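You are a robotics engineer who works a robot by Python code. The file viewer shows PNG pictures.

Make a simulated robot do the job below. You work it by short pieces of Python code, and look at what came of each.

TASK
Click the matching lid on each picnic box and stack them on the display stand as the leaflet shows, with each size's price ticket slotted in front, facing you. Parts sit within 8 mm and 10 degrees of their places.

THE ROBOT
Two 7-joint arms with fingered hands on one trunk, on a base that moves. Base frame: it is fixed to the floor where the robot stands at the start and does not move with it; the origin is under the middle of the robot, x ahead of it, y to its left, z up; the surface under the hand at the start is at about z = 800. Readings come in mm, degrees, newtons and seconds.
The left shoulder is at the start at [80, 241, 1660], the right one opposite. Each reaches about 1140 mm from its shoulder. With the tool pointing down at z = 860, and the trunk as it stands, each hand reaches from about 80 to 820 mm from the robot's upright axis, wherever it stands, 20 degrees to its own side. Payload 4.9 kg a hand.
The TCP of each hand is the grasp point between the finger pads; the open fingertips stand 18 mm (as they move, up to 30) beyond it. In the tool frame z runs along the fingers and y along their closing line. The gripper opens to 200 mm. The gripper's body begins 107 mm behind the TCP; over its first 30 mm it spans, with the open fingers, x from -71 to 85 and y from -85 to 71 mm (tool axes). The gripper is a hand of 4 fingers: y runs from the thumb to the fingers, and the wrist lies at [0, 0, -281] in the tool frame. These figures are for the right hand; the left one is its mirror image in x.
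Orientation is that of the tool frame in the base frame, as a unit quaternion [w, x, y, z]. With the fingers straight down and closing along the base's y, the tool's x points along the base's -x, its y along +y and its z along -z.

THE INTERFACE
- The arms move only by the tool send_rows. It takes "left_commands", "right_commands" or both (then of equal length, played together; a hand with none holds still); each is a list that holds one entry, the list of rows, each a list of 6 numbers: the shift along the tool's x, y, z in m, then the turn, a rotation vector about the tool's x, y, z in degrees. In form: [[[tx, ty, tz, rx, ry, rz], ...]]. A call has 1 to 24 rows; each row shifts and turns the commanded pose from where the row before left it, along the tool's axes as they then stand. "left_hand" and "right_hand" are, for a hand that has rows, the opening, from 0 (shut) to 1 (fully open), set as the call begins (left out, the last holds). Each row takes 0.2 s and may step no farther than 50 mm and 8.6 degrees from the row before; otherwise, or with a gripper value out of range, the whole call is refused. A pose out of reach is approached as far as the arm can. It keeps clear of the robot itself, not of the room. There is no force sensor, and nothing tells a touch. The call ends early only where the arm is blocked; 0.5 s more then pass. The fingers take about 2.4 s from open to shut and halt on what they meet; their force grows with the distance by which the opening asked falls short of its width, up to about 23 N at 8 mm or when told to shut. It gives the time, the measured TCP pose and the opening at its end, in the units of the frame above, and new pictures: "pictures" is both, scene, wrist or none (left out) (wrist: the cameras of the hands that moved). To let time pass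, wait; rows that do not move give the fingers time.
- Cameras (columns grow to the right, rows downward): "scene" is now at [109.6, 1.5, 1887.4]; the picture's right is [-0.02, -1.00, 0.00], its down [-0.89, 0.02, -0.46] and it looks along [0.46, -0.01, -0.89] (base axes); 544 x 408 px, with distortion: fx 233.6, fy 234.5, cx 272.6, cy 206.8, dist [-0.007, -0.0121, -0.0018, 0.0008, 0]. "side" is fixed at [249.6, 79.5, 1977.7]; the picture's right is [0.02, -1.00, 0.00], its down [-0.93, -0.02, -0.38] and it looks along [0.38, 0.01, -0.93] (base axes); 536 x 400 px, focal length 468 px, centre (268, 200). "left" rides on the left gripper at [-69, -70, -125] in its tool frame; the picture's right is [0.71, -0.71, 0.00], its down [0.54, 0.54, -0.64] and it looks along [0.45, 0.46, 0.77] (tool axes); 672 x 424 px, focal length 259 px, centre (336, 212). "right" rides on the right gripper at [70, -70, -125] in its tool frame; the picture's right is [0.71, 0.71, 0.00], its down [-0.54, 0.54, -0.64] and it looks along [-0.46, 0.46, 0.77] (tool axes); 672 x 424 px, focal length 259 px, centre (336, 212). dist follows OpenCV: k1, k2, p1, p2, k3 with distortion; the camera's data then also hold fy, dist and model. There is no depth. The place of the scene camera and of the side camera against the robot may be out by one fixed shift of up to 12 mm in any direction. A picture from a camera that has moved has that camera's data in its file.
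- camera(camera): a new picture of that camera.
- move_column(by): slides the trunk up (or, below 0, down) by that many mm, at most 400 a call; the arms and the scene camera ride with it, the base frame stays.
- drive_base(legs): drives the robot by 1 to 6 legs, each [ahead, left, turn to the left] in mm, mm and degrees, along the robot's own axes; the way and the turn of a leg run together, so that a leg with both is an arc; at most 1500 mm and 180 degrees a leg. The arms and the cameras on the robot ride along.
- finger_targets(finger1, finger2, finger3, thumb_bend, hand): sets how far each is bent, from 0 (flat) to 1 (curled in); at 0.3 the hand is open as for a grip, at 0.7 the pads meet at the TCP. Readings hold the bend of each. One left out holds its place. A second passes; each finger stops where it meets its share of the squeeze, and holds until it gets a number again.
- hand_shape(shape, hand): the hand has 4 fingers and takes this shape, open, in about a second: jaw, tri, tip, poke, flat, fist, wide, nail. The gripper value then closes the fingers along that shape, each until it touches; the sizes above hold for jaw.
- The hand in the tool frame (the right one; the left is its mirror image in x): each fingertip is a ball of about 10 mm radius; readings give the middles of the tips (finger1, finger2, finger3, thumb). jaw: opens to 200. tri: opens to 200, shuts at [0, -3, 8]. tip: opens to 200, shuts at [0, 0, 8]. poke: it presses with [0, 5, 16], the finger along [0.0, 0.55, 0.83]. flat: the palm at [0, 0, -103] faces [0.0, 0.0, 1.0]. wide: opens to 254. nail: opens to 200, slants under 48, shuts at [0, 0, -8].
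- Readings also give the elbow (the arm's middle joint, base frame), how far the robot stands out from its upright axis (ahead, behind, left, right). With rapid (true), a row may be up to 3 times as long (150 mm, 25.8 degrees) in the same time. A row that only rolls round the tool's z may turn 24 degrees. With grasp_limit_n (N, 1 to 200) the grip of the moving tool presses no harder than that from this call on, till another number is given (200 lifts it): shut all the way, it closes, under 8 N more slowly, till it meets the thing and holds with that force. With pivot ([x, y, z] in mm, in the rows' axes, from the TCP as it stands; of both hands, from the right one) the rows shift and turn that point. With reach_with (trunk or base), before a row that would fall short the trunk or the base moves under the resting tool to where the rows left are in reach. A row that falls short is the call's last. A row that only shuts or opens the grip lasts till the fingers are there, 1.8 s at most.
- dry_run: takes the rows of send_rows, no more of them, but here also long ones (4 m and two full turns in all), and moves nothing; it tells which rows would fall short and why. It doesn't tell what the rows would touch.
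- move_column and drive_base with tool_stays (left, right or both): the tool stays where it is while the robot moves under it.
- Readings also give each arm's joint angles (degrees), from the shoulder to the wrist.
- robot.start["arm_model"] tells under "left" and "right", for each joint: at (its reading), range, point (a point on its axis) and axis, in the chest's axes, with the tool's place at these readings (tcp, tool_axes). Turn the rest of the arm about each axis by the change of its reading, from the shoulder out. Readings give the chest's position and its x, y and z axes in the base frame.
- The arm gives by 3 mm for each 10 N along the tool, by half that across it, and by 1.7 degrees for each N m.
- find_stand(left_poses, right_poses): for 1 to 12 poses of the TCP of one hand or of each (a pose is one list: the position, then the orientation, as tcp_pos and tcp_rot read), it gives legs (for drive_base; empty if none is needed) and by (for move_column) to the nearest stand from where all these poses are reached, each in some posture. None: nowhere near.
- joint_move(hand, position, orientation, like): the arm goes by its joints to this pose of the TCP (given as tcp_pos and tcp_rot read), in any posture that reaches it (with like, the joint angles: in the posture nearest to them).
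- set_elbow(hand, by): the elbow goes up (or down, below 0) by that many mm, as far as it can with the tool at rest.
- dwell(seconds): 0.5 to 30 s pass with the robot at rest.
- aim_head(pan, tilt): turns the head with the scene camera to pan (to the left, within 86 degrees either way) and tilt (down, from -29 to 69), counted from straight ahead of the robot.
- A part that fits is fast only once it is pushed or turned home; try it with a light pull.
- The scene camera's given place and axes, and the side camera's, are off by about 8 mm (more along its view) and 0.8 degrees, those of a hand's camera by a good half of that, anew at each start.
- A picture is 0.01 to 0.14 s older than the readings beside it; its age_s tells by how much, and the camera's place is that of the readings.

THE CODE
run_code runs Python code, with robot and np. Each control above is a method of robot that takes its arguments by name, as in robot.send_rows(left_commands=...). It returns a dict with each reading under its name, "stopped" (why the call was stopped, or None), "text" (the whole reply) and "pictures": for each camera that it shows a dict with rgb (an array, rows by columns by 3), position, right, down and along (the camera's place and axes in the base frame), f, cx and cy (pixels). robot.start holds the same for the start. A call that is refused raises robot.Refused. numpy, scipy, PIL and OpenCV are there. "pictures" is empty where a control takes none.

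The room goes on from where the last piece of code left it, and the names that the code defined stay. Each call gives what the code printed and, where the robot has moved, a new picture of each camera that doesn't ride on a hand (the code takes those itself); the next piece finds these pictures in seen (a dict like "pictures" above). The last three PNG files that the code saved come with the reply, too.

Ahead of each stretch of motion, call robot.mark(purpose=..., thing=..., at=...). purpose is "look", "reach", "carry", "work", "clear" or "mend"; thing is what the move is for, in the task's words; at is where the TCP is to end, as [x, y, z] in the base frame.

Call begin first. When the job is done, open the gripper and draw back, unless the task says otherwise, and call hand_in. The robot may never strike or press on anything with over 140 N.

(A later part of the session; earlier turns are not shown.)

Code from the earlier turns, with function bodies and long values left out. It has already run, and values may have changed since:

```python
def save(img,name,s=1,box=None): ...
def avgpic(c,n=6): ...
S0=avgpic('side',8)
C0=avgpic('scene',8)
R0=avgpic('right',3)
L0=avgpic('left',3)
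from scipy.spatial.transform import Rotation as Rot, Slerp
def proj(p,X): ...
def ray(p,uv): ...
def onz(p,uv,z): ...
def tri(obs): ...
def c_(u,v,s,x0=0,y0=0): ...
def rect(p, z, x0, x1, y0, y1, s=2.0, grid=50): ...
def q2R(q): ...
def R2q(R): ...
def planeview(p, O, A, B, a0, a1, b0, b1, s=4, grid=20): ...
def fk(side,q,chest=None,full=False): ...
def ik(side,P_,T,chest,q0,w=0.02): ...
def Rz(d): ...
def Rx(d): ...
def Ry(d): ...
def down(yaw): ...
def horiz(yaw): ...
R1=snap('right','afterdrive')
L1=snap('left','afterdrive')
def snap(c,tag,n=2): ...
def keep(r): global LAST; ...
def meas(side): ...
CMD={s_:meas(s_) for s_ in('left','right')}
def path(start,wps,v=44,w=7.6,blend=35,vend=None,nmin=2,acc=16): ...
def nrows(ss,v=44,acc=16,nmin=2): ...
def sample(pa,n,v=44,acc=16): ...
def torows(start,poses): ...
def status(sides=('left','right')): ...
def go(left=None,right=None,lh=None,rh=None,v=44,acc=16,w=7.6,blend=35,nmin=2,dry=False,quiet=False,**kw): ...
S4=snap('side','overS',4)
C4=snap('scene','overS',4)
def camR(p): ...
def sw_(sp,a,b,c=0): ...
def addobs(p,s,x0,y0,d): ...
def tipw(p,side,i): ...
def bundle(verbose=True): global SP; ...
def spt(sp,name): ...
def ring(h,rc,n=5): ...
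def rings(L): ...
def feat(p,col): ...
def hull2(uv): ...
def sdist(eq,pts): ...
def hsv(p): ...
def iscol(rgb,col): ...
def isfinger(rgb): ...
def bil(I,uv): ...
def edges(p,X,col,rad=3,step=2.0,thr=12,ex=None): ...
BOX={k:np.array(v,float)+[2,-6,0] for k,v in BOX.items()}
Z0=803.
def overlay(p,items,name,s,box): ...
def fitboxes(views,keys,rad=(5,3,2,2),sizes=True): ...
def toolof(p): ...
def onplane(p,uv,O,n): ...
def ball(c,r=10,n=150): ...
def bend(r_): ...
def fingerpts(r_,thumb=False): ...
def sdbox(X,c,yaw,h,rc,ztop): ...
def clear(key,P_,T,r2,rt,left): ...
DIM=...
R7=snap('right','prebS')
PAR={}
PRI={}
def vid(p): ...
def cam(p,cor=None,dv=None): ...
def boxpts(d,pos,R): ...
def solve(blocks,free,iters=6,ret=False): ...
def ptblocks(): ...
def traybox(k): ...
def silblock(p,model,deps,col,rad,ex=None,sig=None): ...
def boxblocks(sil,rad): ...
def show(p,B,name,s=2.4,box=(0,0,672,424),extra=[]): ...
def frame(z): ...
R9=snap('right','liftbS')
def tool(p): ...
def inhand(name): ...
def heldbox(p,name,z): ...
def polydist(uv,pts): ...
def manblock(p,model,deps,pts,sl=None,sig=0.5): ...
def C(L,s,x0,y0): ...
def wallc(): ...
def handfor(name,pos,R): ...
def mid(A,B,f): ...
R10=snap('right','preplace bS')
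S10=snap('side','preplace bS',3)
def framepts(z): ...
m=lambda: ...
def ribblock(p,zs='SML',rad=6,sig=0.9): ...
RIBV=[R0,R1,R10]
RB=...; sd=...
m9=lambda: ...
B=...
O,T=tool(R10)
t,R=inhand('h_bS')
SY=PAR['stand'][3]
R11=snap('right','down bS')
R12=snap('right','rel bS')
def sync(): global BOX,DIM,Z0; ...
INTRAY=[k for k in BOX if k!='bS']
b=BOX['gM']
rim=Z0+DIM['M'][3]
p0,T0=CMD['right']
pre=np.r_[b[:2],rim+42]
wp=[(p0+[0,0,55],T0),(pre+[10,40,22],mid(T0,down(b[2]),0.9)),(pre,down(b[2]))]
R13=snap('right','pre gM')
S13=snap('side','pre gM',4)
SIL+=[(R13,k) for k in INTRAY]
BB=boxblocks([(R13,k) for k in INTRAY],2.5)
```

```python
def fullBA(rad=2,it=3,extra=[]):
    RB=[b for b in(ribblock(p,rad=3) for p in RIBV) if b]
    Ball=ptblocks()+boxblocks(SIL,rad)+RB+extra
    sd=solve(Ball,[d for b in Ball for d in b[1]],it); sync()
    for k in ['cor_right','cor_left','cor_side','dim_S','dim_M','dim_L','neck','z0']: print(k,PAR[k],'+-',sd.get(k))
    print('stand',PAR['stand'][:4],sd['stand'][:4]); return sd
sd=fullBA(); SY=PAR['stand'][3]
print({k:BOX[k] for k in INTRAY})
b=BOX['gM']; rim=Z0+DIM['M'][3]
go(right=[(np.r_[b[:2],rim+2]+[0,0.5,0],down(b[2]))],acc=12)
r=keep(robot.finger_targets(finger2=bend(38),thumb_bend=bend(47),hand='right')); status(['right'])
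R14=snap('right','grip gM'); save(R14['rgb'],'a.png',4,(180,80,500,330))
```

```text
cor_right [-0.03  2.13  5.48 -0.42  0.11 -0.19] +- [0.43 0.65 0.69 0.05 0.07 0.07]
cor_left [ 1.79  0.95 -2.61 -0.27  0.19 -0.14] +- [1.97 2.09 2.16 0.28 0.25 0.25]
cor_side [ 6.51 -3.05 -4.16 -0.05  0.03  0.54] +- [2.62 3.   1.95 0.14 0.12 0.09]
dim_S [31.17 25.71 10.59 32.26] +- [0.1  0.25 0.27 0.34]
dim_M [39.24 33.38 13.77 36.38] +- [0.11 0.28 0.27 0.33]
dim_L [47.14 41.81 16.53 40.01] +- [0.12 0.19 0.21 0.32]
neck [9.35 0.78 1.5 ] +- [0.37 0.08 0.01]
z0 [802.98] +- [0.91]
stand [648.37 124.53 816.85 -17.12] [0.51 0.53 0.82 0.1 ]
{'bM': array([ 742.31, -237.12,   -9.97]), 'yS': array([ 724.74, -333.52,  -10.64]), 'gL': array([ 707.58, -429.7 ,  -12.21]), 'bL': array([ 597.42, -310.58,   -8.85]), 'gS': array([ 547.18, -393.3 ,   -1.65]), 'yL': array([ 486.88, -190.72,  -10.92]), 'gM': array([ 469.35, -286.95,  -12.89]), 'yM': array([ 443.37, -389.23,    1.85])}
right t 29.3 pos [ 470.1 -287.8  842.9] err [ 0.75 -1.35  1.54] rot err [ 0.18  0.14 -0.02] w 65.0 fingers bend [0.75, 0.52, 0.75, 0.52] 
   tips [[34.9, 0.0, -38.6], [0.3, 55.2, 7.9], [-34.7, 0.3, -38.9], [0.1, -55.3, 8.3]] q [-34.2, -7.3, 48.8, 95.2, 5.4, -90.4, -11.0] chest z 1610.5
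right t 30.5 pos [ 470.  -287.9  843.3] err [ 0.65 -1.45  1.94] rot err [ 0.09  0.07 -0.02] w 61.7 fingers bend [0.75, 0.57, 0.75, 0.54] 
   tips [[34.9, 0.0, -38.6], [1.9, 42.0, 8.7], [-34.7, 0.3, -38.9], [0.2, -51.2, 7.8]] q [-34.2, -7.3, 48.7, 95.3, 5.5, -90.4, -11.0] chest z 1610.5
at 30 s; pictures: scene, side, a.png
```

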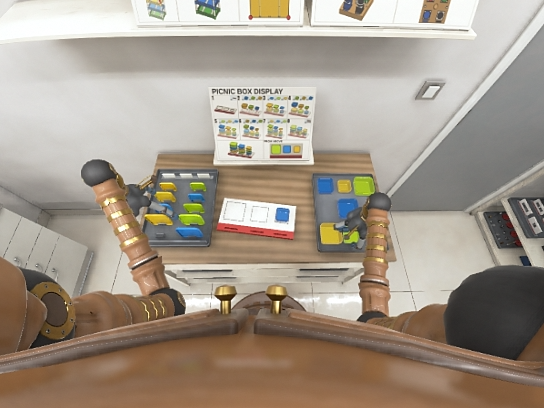

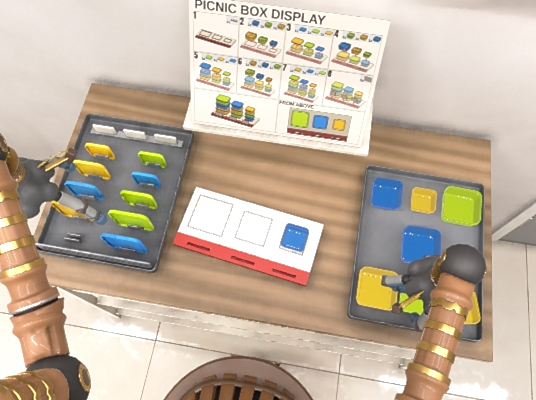

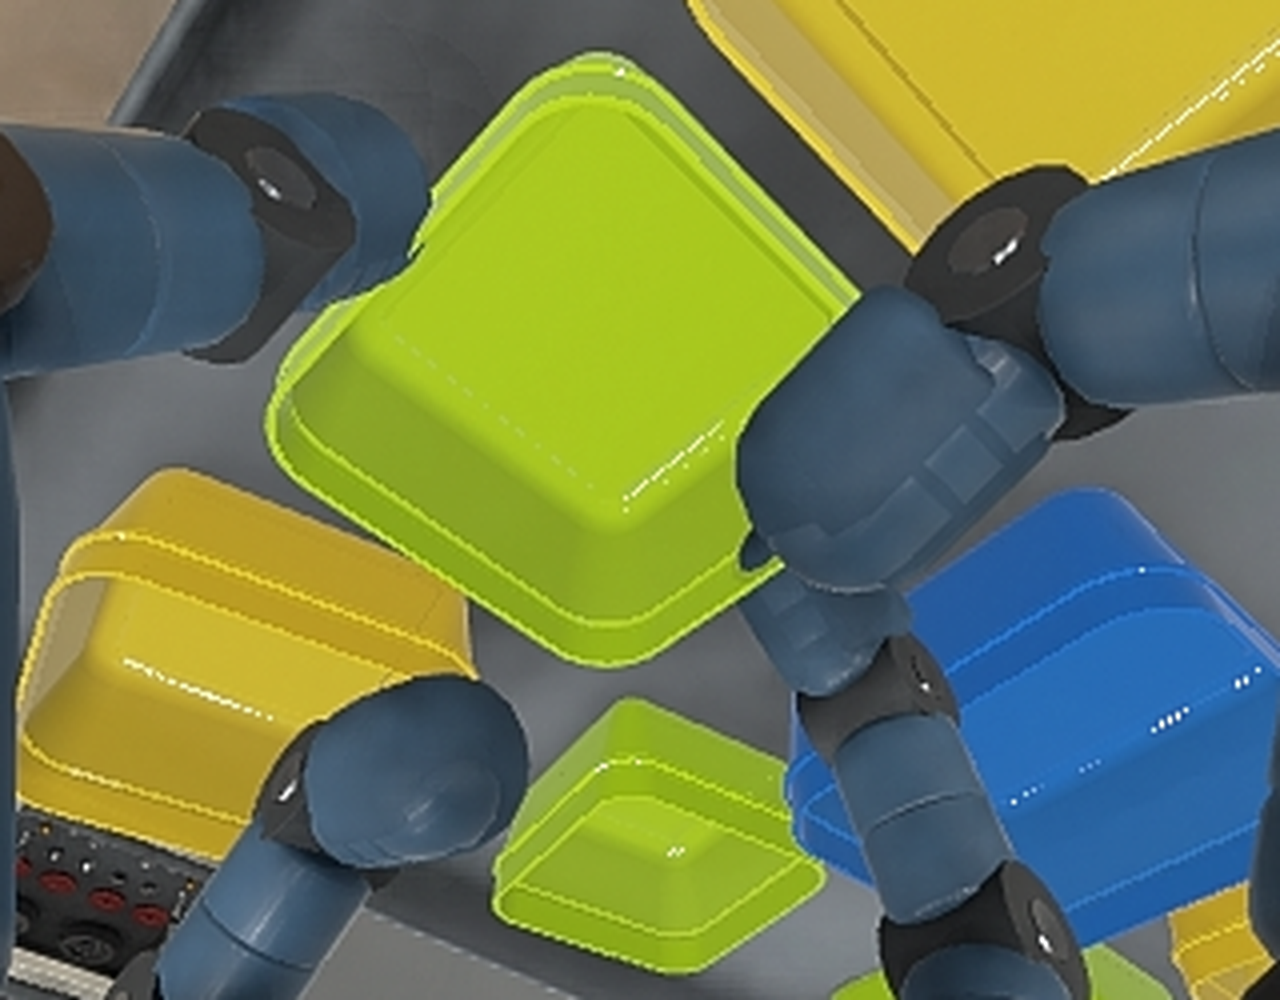

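```python
def fitheld(p,name,key,init=None,rads=(6,3,2),prior=(6,6,4,4,4,6),model=None):
    if init is not None: PAR[name]=np.array(init,float)
    PRI[name]=(PAR[name].copy(),np.array(prior,float))
    m=model or (lambda:heldbox(p,name,key[1]))
    for rad in rads:
        b=silblock(p,m,[name],key[0],rad); sd=solve([b],[name],6)
    print(name,PAR[name],'+-',sd[name],'n',len(b[0].e),'med res',np.median(np.abs(b[0]())).round(2)); return b
bh=fitheld(R14,'h_gM','gM',[0,-4.6,40,0,0,0])
show(R14,[bh],'a.png',4,(180,80,500,330))
Pp,Tp=handfor('h_gM',frame('M')+[0,0,12],Rz(SY)); print(Pp,Tp[:,2])
robot.mark(purpose='carry',thing='medium green picnic box',at=(Pp-[0,0,12]).round().tolist())
p0,T0=CMD['right']
wp=[(p0+[0,0,72],T0),(Pp+[0,0,48],Tp),(Pp,Tp)]
go(right=wp,blend=24,acc=14)
R15=snap('right','preplace gM')
bh=fitheld(R15,'h_gM','gM',rads=(3,2)); rb=ribblock(R15)
solve([rb],[vid(R15)],4); rb=ribblock(R15,rad=3); solve([rb],[vid(R15)],4); print(PAR[vid(R15)],len(rb[0].e))
def relto(p,name,pos,R):
    O,T=tool(p); t,Ro=inhand(name); d=O+T@t-pos; a=np.degrees(Rot.from_matrix(T@Ro@R.T).as_rotvec()); print('held - goal',d,a,'tool-cmd',O-CMD[p['cam']][0]); return d,a
d,a=relto(R15,'h_gM',frame('M'),Rz(SY))
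show(R15,[bh,rb],'b.png',2.4,extra=[('line',framepts('M')),('line',framepts('L'))])
```

```text
h_gM [ 0.3  -3.91 40.18 -1.05 -0.2  -0.86] +- [0.43 0.19 0.44 0.3  0.57 0.17] n 160 med res 0.02
[650.27 114.92 868.95] [-0.02  0.01 -1.  ]
right t 34.0 pos [648.9 115.2 866.8] err [-1.37  0.28 -2.15] rot err [-0.15  0.31  0.25] w 60.6 fingers bend [0.75, 0.57, 0.75, 0.54] 
   tips [[34.9, 0.0, -38.6], [1.9, 42.0, 8.7], [-34.7, 0.3, -38.9], [0.1, -48.5, 7.5]] q [-50.3, 17.9, 30.1, 73.7, -8.2, -90.2, 29.6] chest z 1609.4
h_gM [ 0.01 -3.23 40.61 -0.02 -0.59 -1.14] +- [0.44 0.2  0.45 0.3  0.6  0.18] n 162 med res 0.2
[ 0.64  0.03  0.2   0.01 -0.05 -0.02] 54
held - goal [ 1.55 -0.58 10.64] [-0.06  1.22  0.55] tool-cmd [ 1.09 -0.08 -0.93]
at 34 s; pictures: scene, side, a.png, b.png
```

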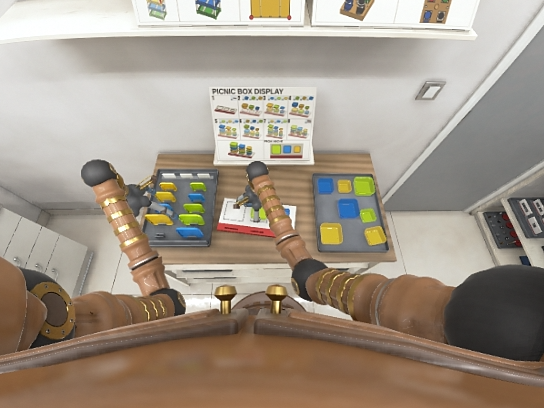

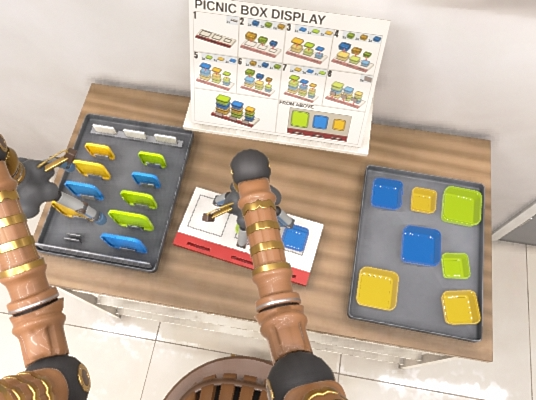

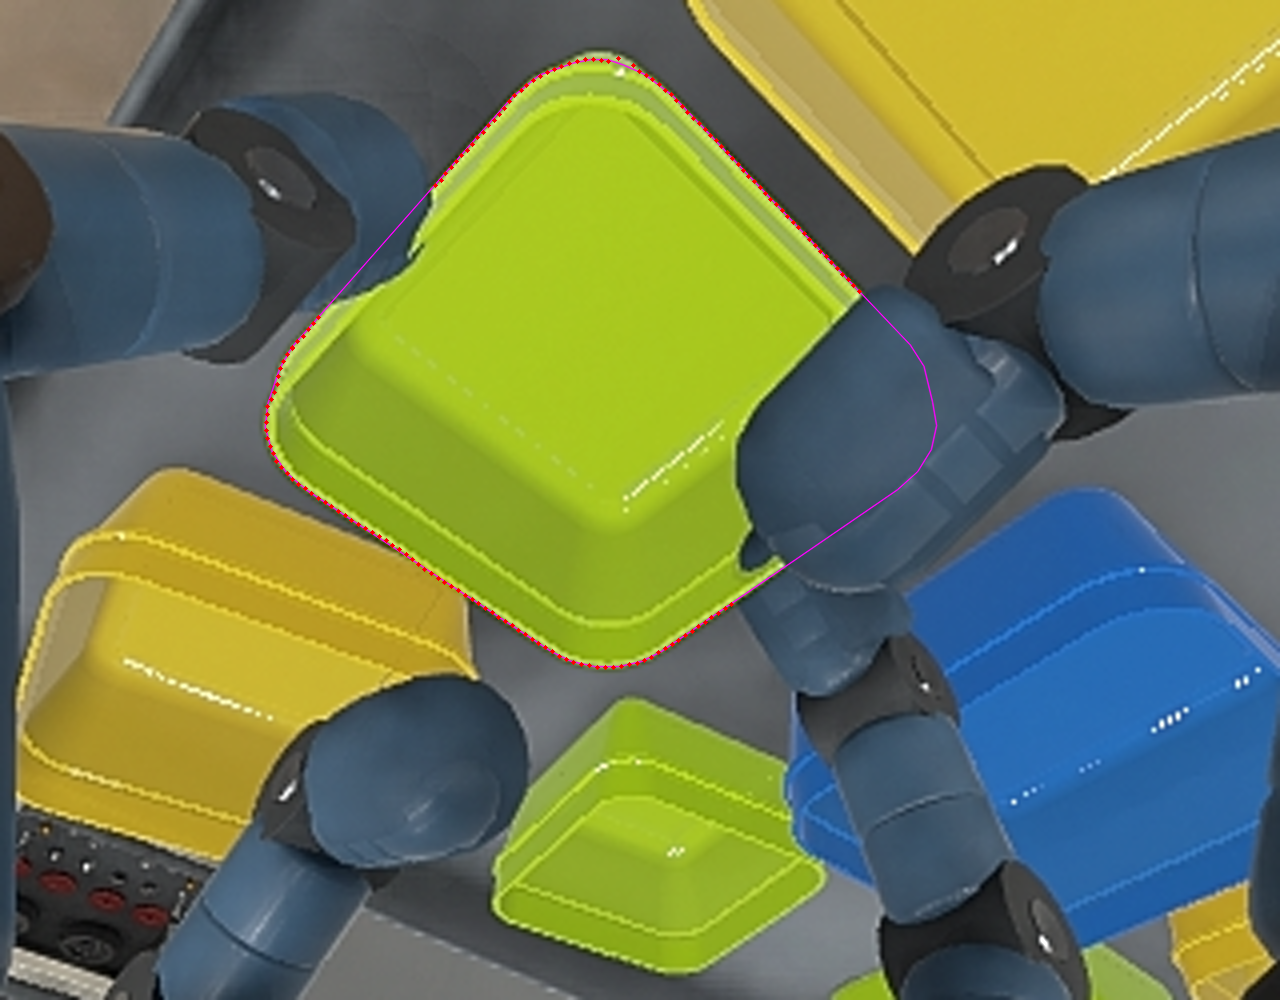

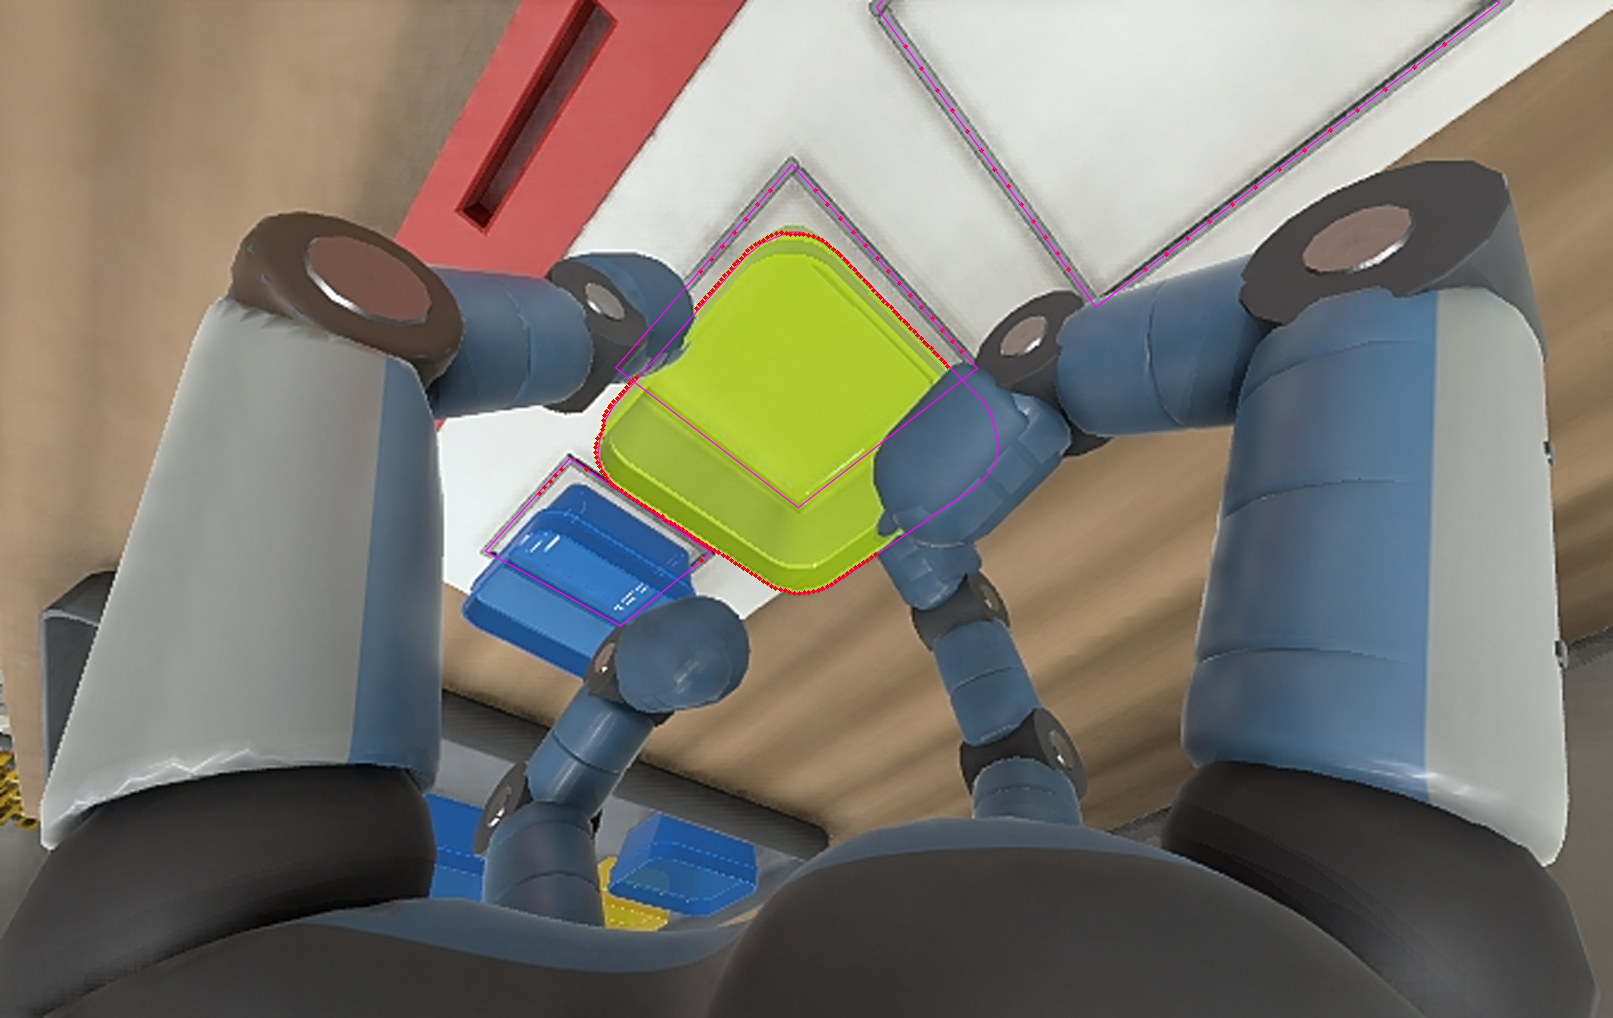

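```python
RIBV.append(R15)
def correct(side,name,d,a,dz=0,gain=1):
    """commanded pose that moves the held thing by -d and turns it by -a about its own origin"""
    p0,T0=CMD[side]; t,_=inhand(name); c=p0+T0@t
    T=Rot.from_rotvec(-np.radians(a)*gain).as_matrix()@T0
    return c-d+[0,0,dz]-T@t,T
go(right=[correct('right','h_gM',d,a,-0.3,0.7)],acc=5)
robot.mark(purpose='clear',thing='medium green picnic box',at=(CMD['right'][0]+[0,0,45]).round().tolist())
r=keep(robot.finger_targets(finger2=bend(61),thumb_bend=bend(61),hand='right')); status(['right'])
R16=snap('right','rel gM'); INTRAY.remove('gM')
b=BOX['yL']; rim=Z0+DIM['L'][3]
print(clear('yL',np.r_[b[:2],rim+2],down(b[2]),62,62,INTRAY))
robot.mark(purpose='reach',thing='large yellow picnic box',at=np.r_[b[:2],rim+2].round().tolist())
p0,T0=CMD['right']; pg=np.r_[b[:2],rim+1.5]
go(right=[(p0+[0,0,45],T0),(pg+[0,0,52],down(b[2])),(pg,down(b[2]))],blend=18,acc=14)
R17=snap('right','at yL')
show(R17,boxblocks([(R17,k) for k in INTRAY],2.5),'a.png')
```

```text
right t 34.9 pos [648.7 116.1 857.9] err [ 0.6   0.66 -0.16] rot err [-0.12  0.09  0.13] w 60.6 fingers bend [0.75, 0.57, 0.75, 0.54] 
   tips [[34.9, 0.0, -38.6], [1.9, 42.0, 8.7], [-34.7, 0.3, -38.9], [0.1, -48.5, 7.5]] q [-50.6, 17.2, 30.0, 73.2, -7.9, -88.0, 30.5] chest z 1609.3
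right t 36.0 pos [648.8 116.1 858.2] err [0.7  0.66 0.14] rot err [-0.05 -0.01  0.13] w 70.2 fingers bend [0.75, 0.49, 0.75, 0.49] 
   tips [[34.9, 0.0, -38.6], [-0.3, 60.9, 7.9], [-34.7, 0.3, -38.9], [0.6, -63.1, 7.9]] q [-50.6, 17.2, 30.1, 73.2, -7.9, -88.1, 30.5] chest z 1609.3
{'f2': ('bL', 45.9, 'tray', 47.4), 'th': ('bL', 147.5, 'tray', 8.3)}
right t 39.1 pos [ 486.2 -194.   845.8] err [-0.68 -3.28  1.3 ] rot err [-0.07  0.09 -0.2 ] w 70.2 fingers bend [0.75, 0.49, 0.75, 0.49] 
   tips [[34.9, 0.0, -38.6], [-0.1, 62.2, 7.8], [-34.7, 0.3, -38.9], [0.6, -63.1, 7.9]] q [-41.6, -10.5, 41.2, 98.3, 6.8, -90.3, 2.3] chest z 1610.9
at 39 s; pictures: scene, side, a.png
```

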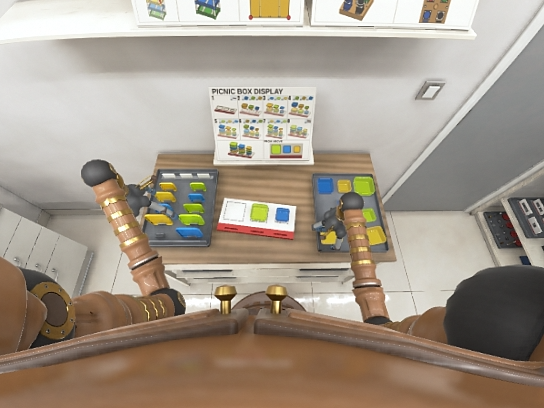

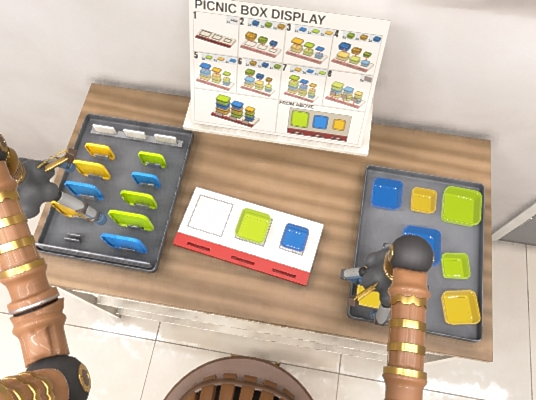

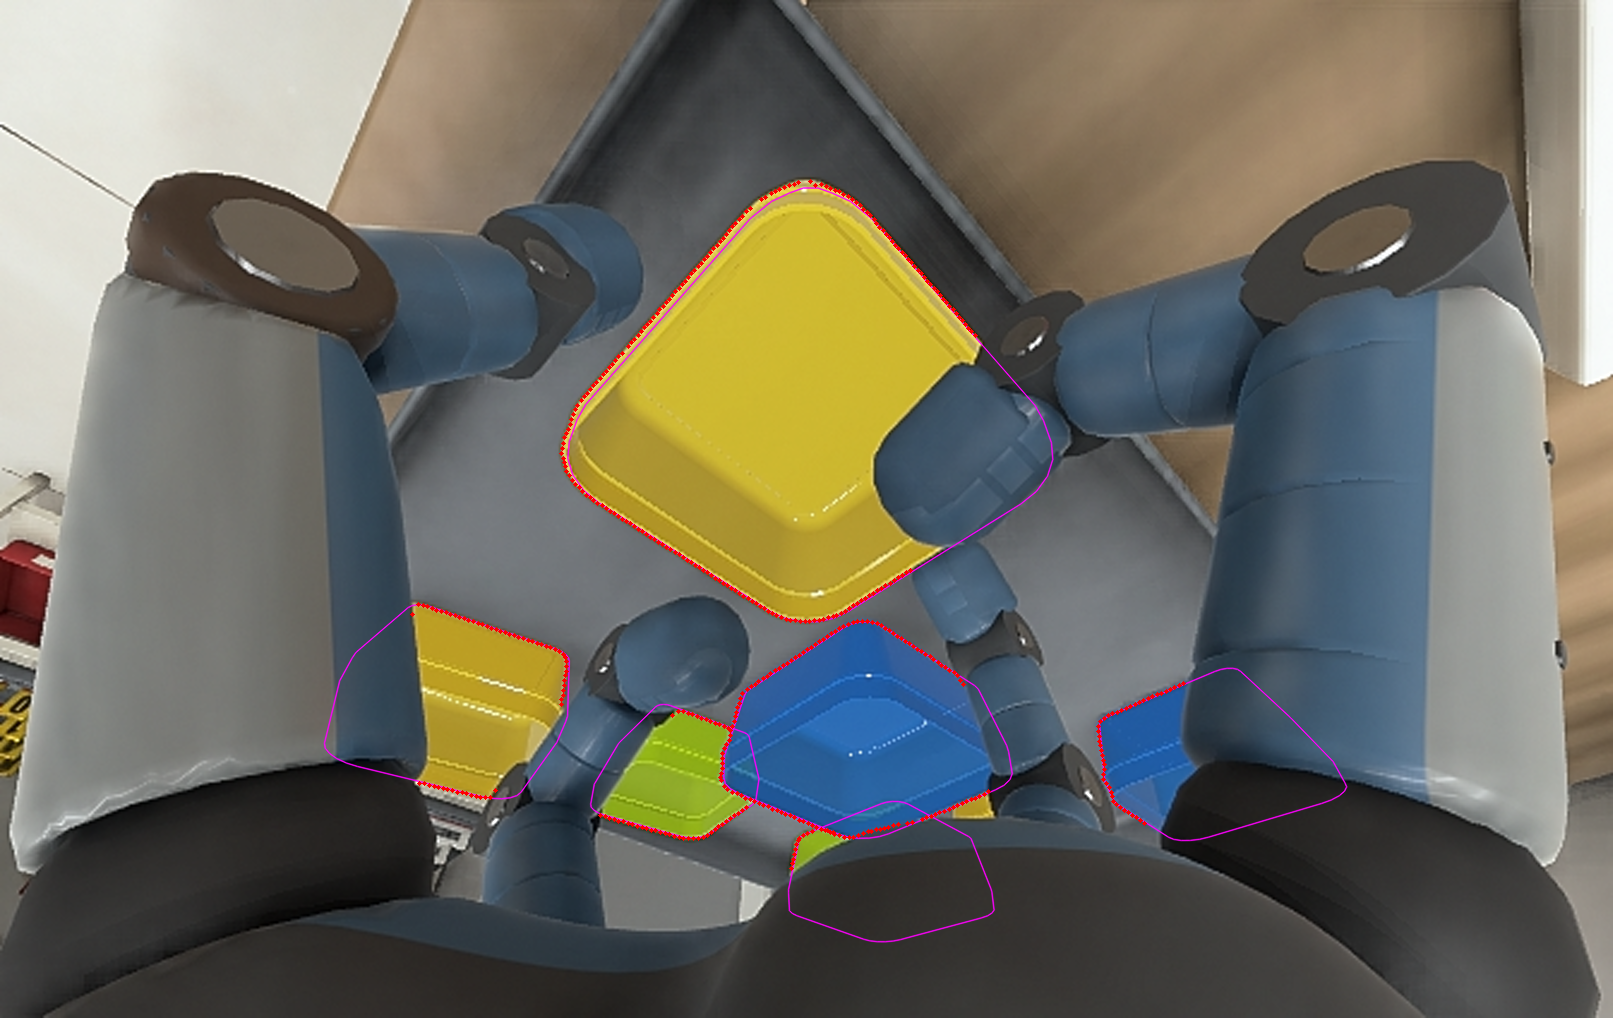

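```python
SIL+=[(R17,k) for k in INTRAY]
r=keep(robot.finger_targets(finger2=bend(49.5),thumb_bend=bend(49.5),hand='right')); status(['right'])
R18=snap('right','grip yL')
bh=fitheld(R18,'h_yL','yL',[2,0,42,0,0,0])
LID0={'yS':(858,563),'gS':(833,410),'yM':(797,573),'bS':(772,420),'bM':(735,583),'gM':(711,429),'yL':(673,592),'gL':(650,439),'bL':(589,449)}
for k,v in LID0.items():
    PAR['lid_'+k]=np.array([v[0]+6,v[1]-6,-9.,0.]); PRI['lid_'+k]=(PAR['lid_'+k].copy(),np.array([15,15,3,3.]))
for z in'SML':
    PAR['ldim_'+z]=np.array([DIM[z][0]+1.8,DIM[z][2]+1.8]); PRI['ldim_'+z]=(PAR['ldim_'+z].copy(),np.array([2,2.]))
PAR['lth']=np.array([10.5,0.6]); PRI['lth']=(PAR['lth'].copy(),np.array([2,.4]))
PAR['z1']=np.array([803.]); PRI['z1']=(np.array([803.]),np.array([1.5]))
def lidpts(z,pos,R):
    h,rc=PAR['ldim_'+z]; t,lip=PAR['lth']
    return rings([(h,rc,t/2),(h+lip,rc+lip,-t/2+2),(h+lip,rc+lip,-t/2)])@R.T+pos
def rackpose(k):
    x=PAR['lid_'+k]; R=Rz(x[2])@Ry(90+x[3]); h=PAR['ldim_'+k[1]][0]+PAR['lth'][1]
    return np.r_[x[:2],PAR['z1'][0]]-R[:,0]*h,R
def racklid(k): return lidpts(k[1],*rackpose(k))
def lidblocks(sil,rad): return [b for b in(silblock(p,lambda k=k:racklid(k),['lid_'+k,'ldim_'+k[1],'lth','z1'],k[0],rad*(1.2 if p['cam'] in('left','right') else .8)) for p,k in sil) if b]
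LSIL=[(p,k) for p in(S0,S4,C0,C4,R0,R1,L0,L1) for k in LID0]
for rad in(4,3):
    LB=lidblocks([x for x in LSIL if x[0]['cam'] in('side','scene')],rad); solve(LB,['lid_'+k for k in LID0],4)
for rad in(4,2.5,2):
    LB=lidblocks(LSIL,rad); sd=solve(LB+ptblocks(),['lid_'+k for k in LID0]+['ldim_S','ldim_M','ldim_L','lth','z1','cor_left',vid(L0),vid(L1)],4)
for k in sd: print(k,PAR[k],'+-',sd[k])
show(S4,LB,'a.png',7,(20,100,205,285)); show(R1,LB,'b.png',6,(300,140,540,340)); show(L1,LB,'c.png',4,(90,0,500,200))
```

```text
right t 40.1 pos [ 486.7 -193.7  845.4] err [-0.18 -2.98  0.9 ] rot err [-0.07  0.09 -0.2 ] w 61.9 fingers bend [0.75, 0.51, 0.75, 0.54] 
   tips [[34.9, 0.0, -38.6], [-0.8, 55.3, 8.4], [-34.7, 0.3, -38.9], [1.2, -50.4, 9.1]] q [-41.6, -10.4, 41.3, 98.2, 6.8, -90.3, 2.3] chest z 1610.9
h_yL [ 2.04  2.66 40.81 -0.07 -0.03 -0.25] +- [0.17 0.15 0.19 0.21 0.22 0.14] n 191 med res 0.03
lid_yS [863.23 545.35  -9.89  -3.07] +- [1.05 0.85 0.88 1.  ]
lid_gS [835.34 397.61  -9.5   -0.46] +- [0.7  0.59 0.55 0.68]
lid_yM [799.28 555.4   -9.99   0.05] +- [0.44 0.54 0.35 0.32]
lid_bS [773.92 407.77  -9.35   0.13] +- [0.64 0.61 0.58 0.65]
lid_bM [738.64 566.37  -9.4   -0.  ] +- [0.3  0.45 0.2  0.22]
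lid_gM [713.52 418.24  -9.67  -0.34] +- [0.41 0.6  0.31 0.34]
lid_yL [676.65 576.    -9.53   0.39] +- [0.2  0.39 0.15 0.16]
lid_gL [652.82 428.67  -9.87  -0.18] +- [0.25 0.42 0.2  0.22]
lid_bL [591.44 439.26  -9.72  -0.11] +- [0.2  0.33 0.2  0.16]
ldim_S [33.04 12.42] +- [0.33 1.18]
ldim_M [41.11 15.99] +- [0.32 0.99]
ldim_L [48.83 18.26] +- [0.29 0.98]
lth [8.35 1.06] +- [0.14 0.25]
z1 [805.39] +- [0.37]
cor_left [ 3.54  1.47 -1.92 -0.19 -0.07 -0.12] +- [0.93 0.96 0.69 0.13 0.12 0.13]
dv_1 [-0.07  0.37  0.41  0.04  0.01 -0.02] +- [0.5  0.5  0.62 0.07 0.07 0.07]
dv_5 [-0.12 -0.45 -0.32 -0.03 -0.    0.02] +- [0.5  0.5  0.61 0.07 0.07 0.07]
at 40 s; pictures: scene, side, a.png, b.png, c.png
```

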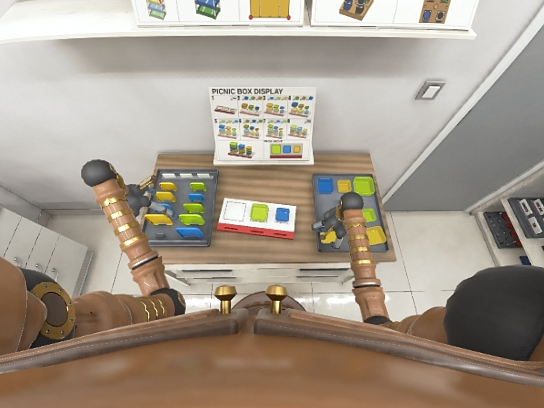

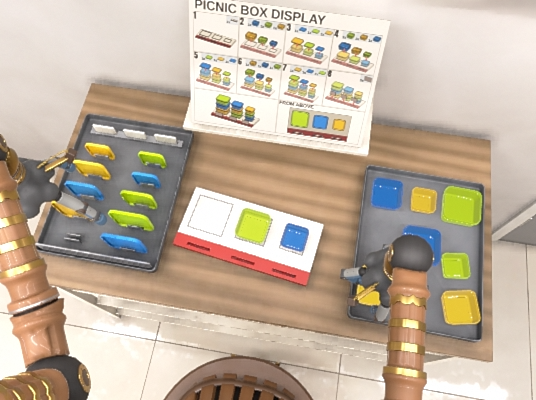

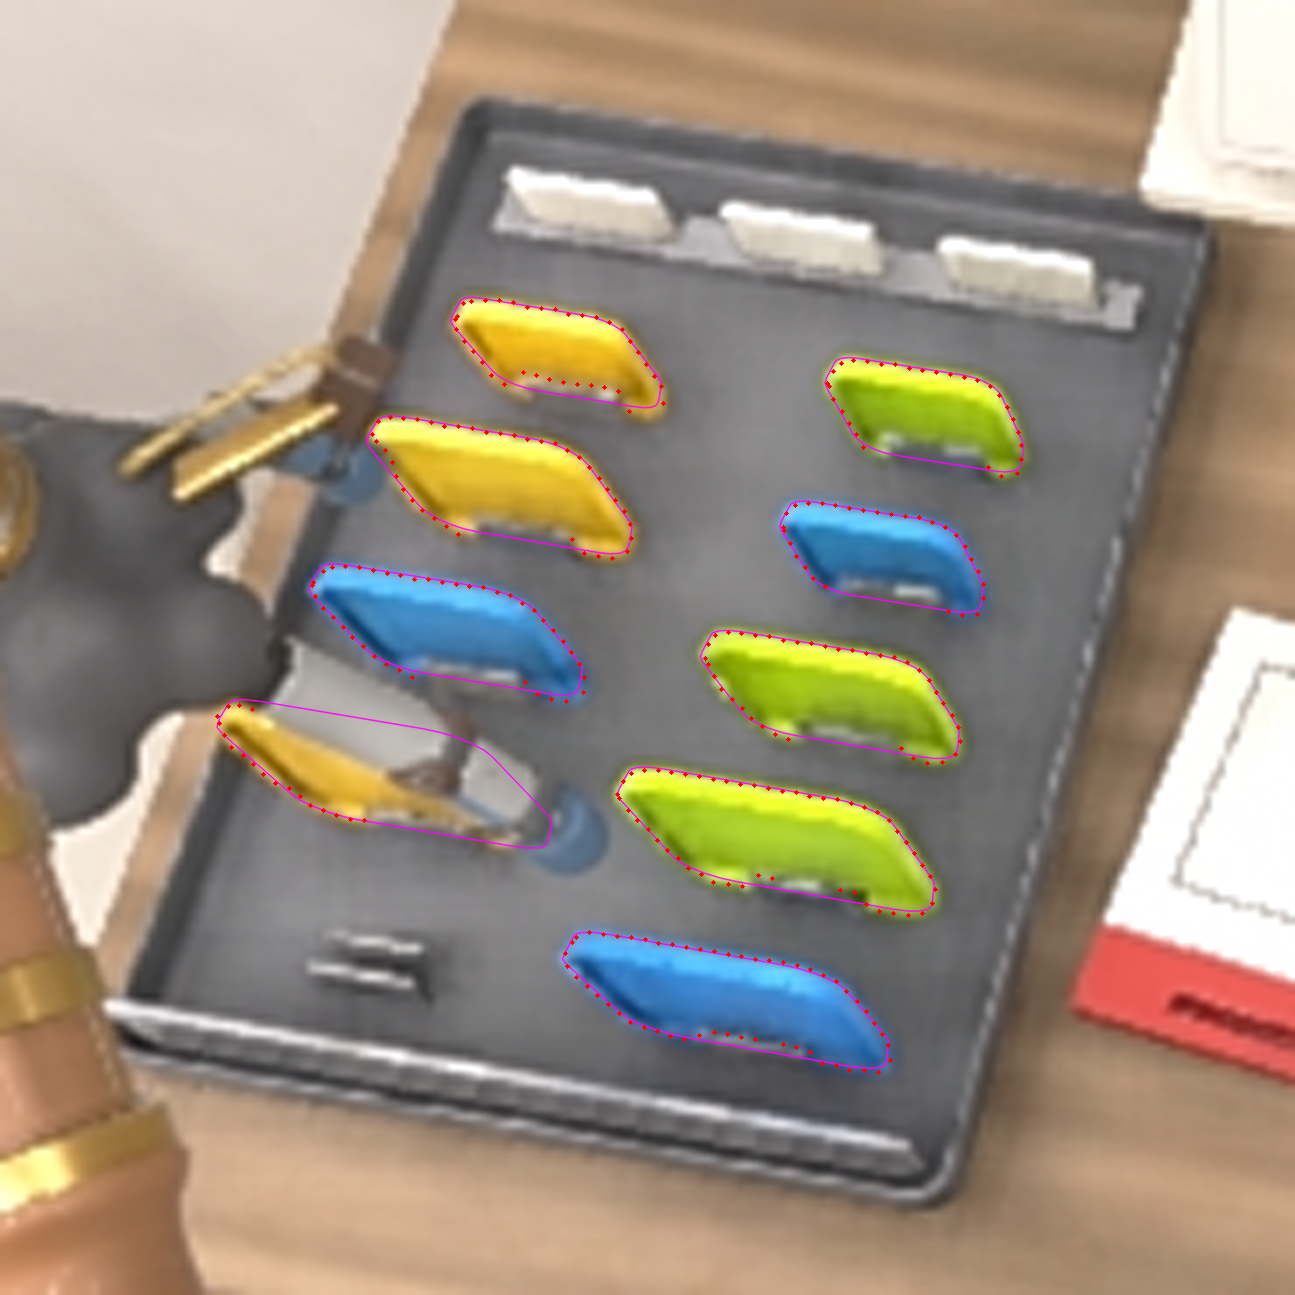

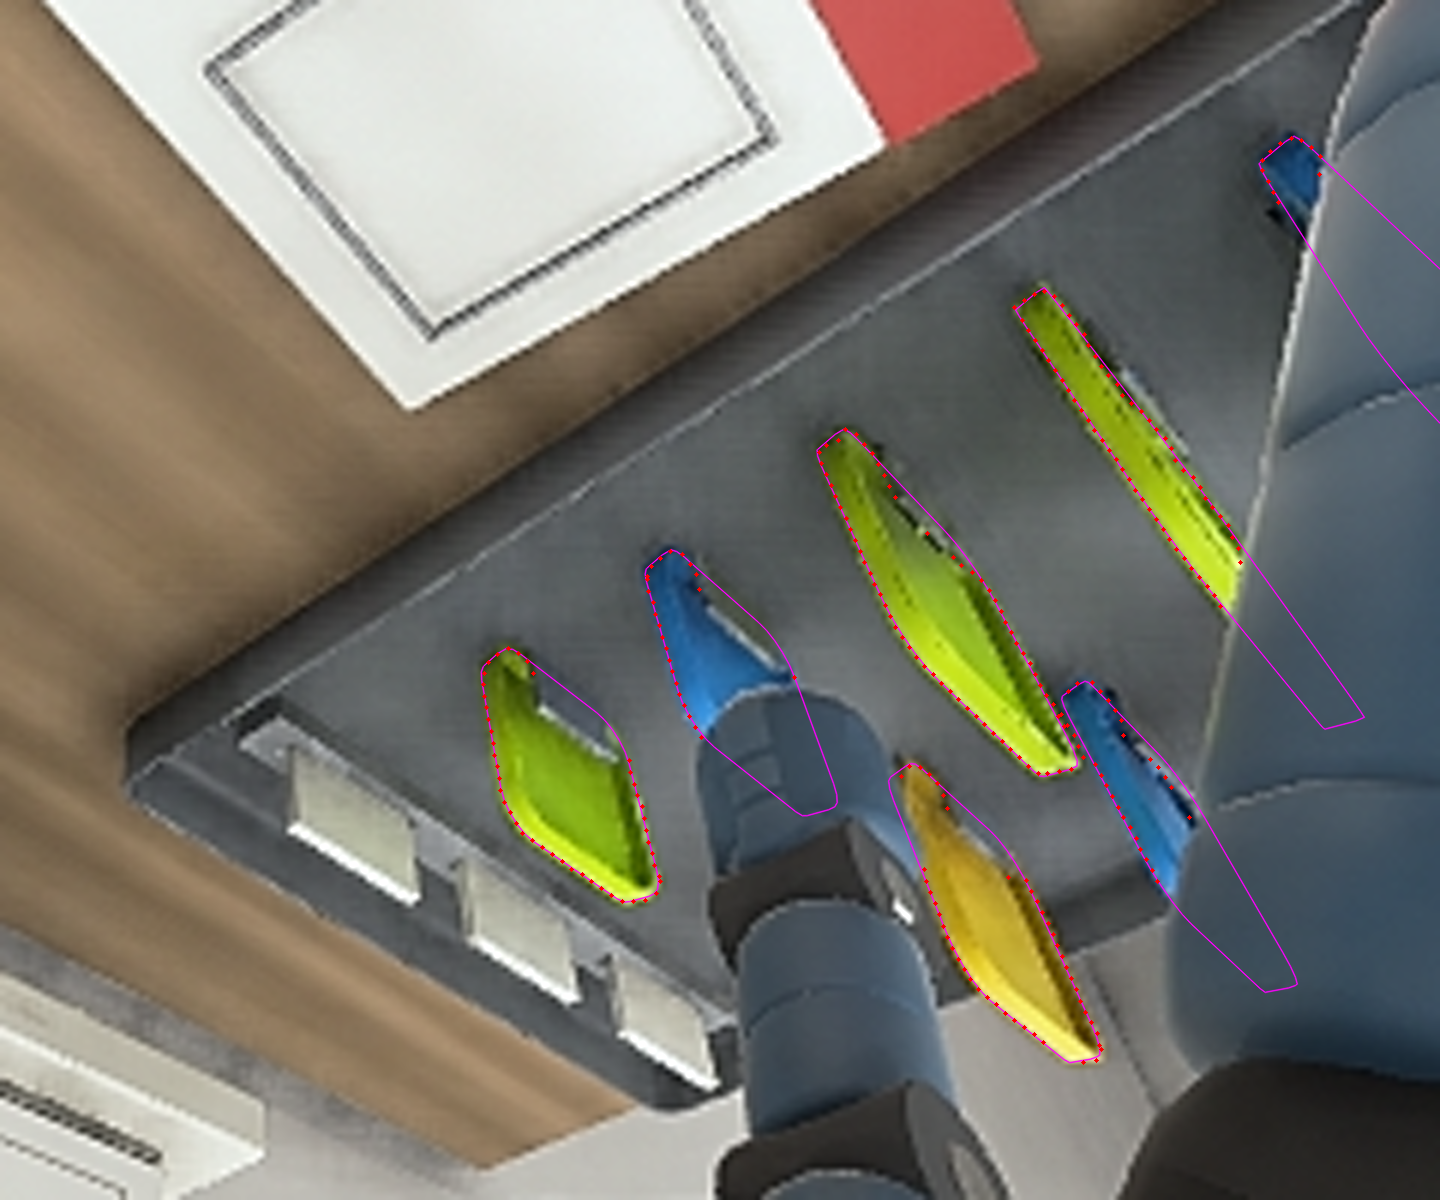

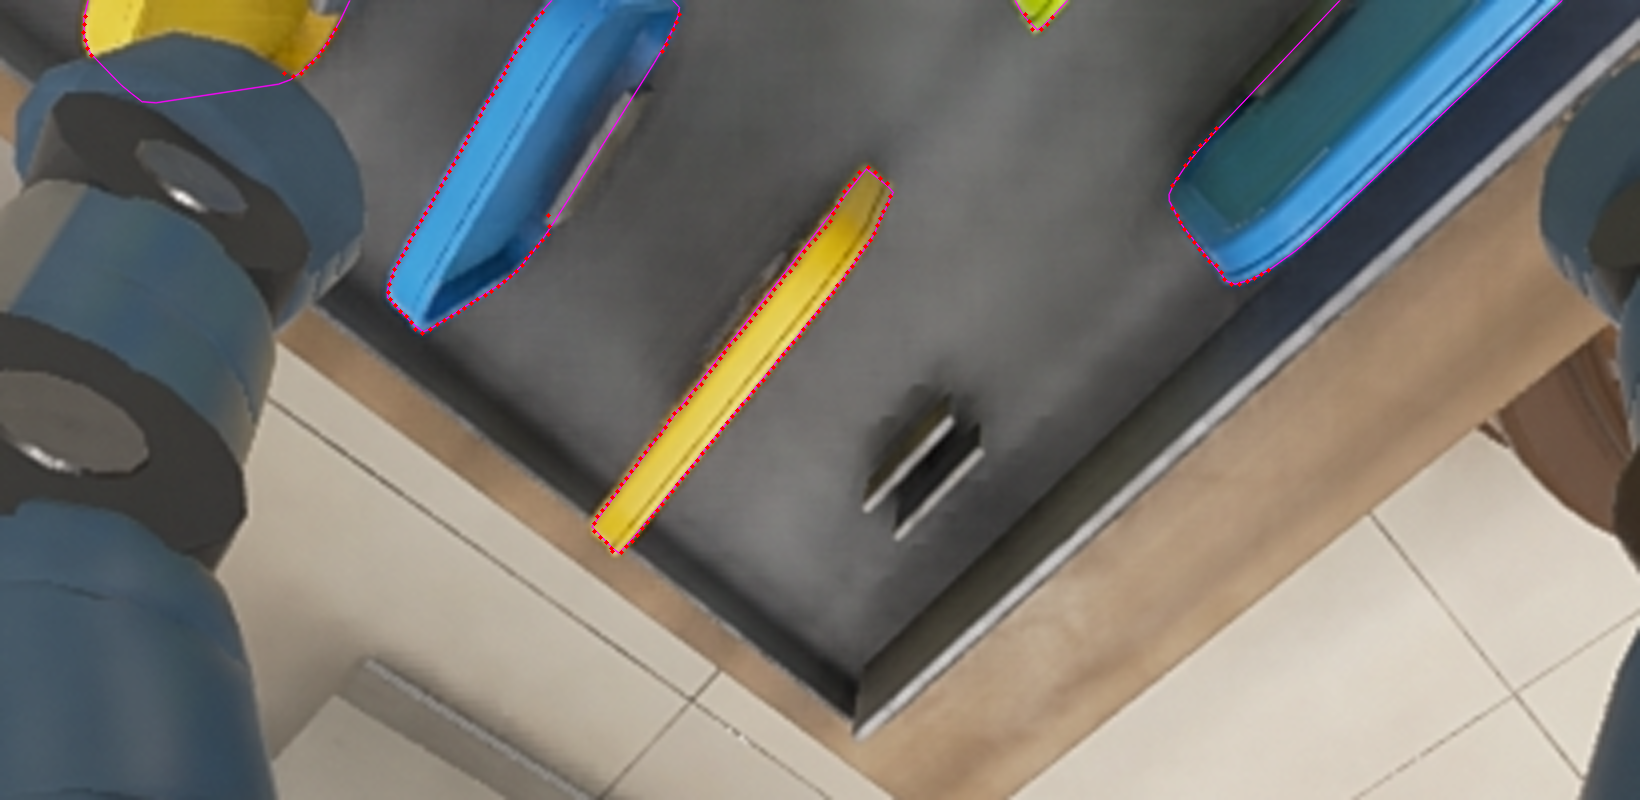

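```python
RY=-9.65
robot.mark(purpose='reach',thing='small blue lid',at=[774,390,868])
r=keep(robot.hand_shape(shape='poke',hand='left'))
r=keep(robot.finger_targets(finger2=0.66,thumb_bend=0.63,hand='left')); status(['left'])
Pp,Tp=handfor('h_yL',frame('L')+[0,0,12],Rz(SY)); print(Pp,Tp[:,2])
robot.mark(purpose='carry',thing='large yellow picnic box',at=(Pp-[0,0,12]).round().tolist())
p0,T0=CMD['right']
wp=[(p0+[0,0,74],T0),(Pp+[0,0,48],Tp),(Pp,Tp)]
wl=[([735,505,985],down(RY))]
go(right=wp,left=wl,blend=24,acc=14,dry=True)
go(right=wp,left=wl,blend=24,acc=14)
R19=snap('right','preplace yL'); L19=snap('left','standby')
def regist(p):
    rb=ribblock(p)
    if rb is None: print('no ribs'); return None
    solve([rb],[vid(p)],4); rb=ribblock(p,rad=3); solve([rb],[vid(p)],4); print('dv',PAR[vid(p)],len(rb[0].e)); return rb
bh=fitheld(R19,'h_yL','yL',rads=(3,2)); rb=regist(R19)
d,a=relto(R19,'h_yL',frame('L'),Rz(SY))
show(R19,[bh,rb],'a.png',2.4,extra=[('line',framepts('M')),('line',framepts('L'))])
LB=lidblocks([(L19,k) for k in LID0],3); show(L19,LB,'b.png')
```

```text
left t 43.8 pos [ 614.   558.3 1016.3] err [-1.8 -1.9  2. ] rot err [0. 0. 0.] w 60.1 fingers bend [0.75, 0.83, 0.75, 0.34] 
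   tips [[-34.7, -0.3, -37.7], [1.1, 4.3, -30.8], [34.2, -0.2, -39.1], [0.4, -40.2, 14.3]] q [26.4, 2.5, 3.9, 111.9, -0.1, -114.4, 59.7] chest z 1610.9
[678.53 231.36 869.66] [-0.  0. -1.]
16 rows: every row is in reach
left fingertips at the last pose, as now bent (base frame): [[728.0, 470.0, 1025.0], [738.0, 503.0, 1018.0], [739.0, 537.0, 1026.0], [694.0, 510.0, 972.0]]
right fingertips at the last pose, as now bent (base frame): [[689.0, 265.0, 909.0], [733.0, 214.0, 861.0], [668.0, 198.0, 909.0], [632.0, 246.0, 862.0]]
left t 48.2 pos [733.5 502.8 986.9] err [-1.5 -2.2  1.9] rot err [-0.06  0.25  0.32] w 45.7 fingers bend [0.75, 0.66, 0.75, 0.63] 
   tips [[-34.7, -0.3, -37.7], [0.9, 20.3, 8.3], [34.2, -0.2, -39.1], [0.3, -23.6, 5.2]] q [25.3, 13.6, -6.1, 94.1, 1.5, -107.6, -18.6] chest z 1608.7
right t 48.2 pos [677.3 229.6 869.6] err [-1.23 -1.76 -0.06] rot err [ 0.11 -0.08 -0.04] w 60.8 fingers bend [0.75, 0.51, 0.75, 0.54] 
   tips [[34.9, 0.0, -38.6], [0.5, 57.2, 9.1], [-34.7, 0.3, -38.9], [-0.4, -49.2, 7.9]] q [-52.8, 27.9, 26.5, 59.2, -11.9, -84.4, 37.9] chest z 1608.7
h_yL [ 1.92  3.84 40.89  0.52 -0.06 -0.24] +- [0.18 0.27 0.32 0.37 0.21 0.15] n 153 med res 0.05
dv [ 0.05 -0.61  0.11 -0.03 -0.   -0.  ] 12
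held - goal [ 1.13 -2.14 11.11] [ 0.18  0.69 -0.15] tool-cmd [ 0.12 -1.68 -0.79]
at 48 s; pictures: scene, side, a.png, b.png
```

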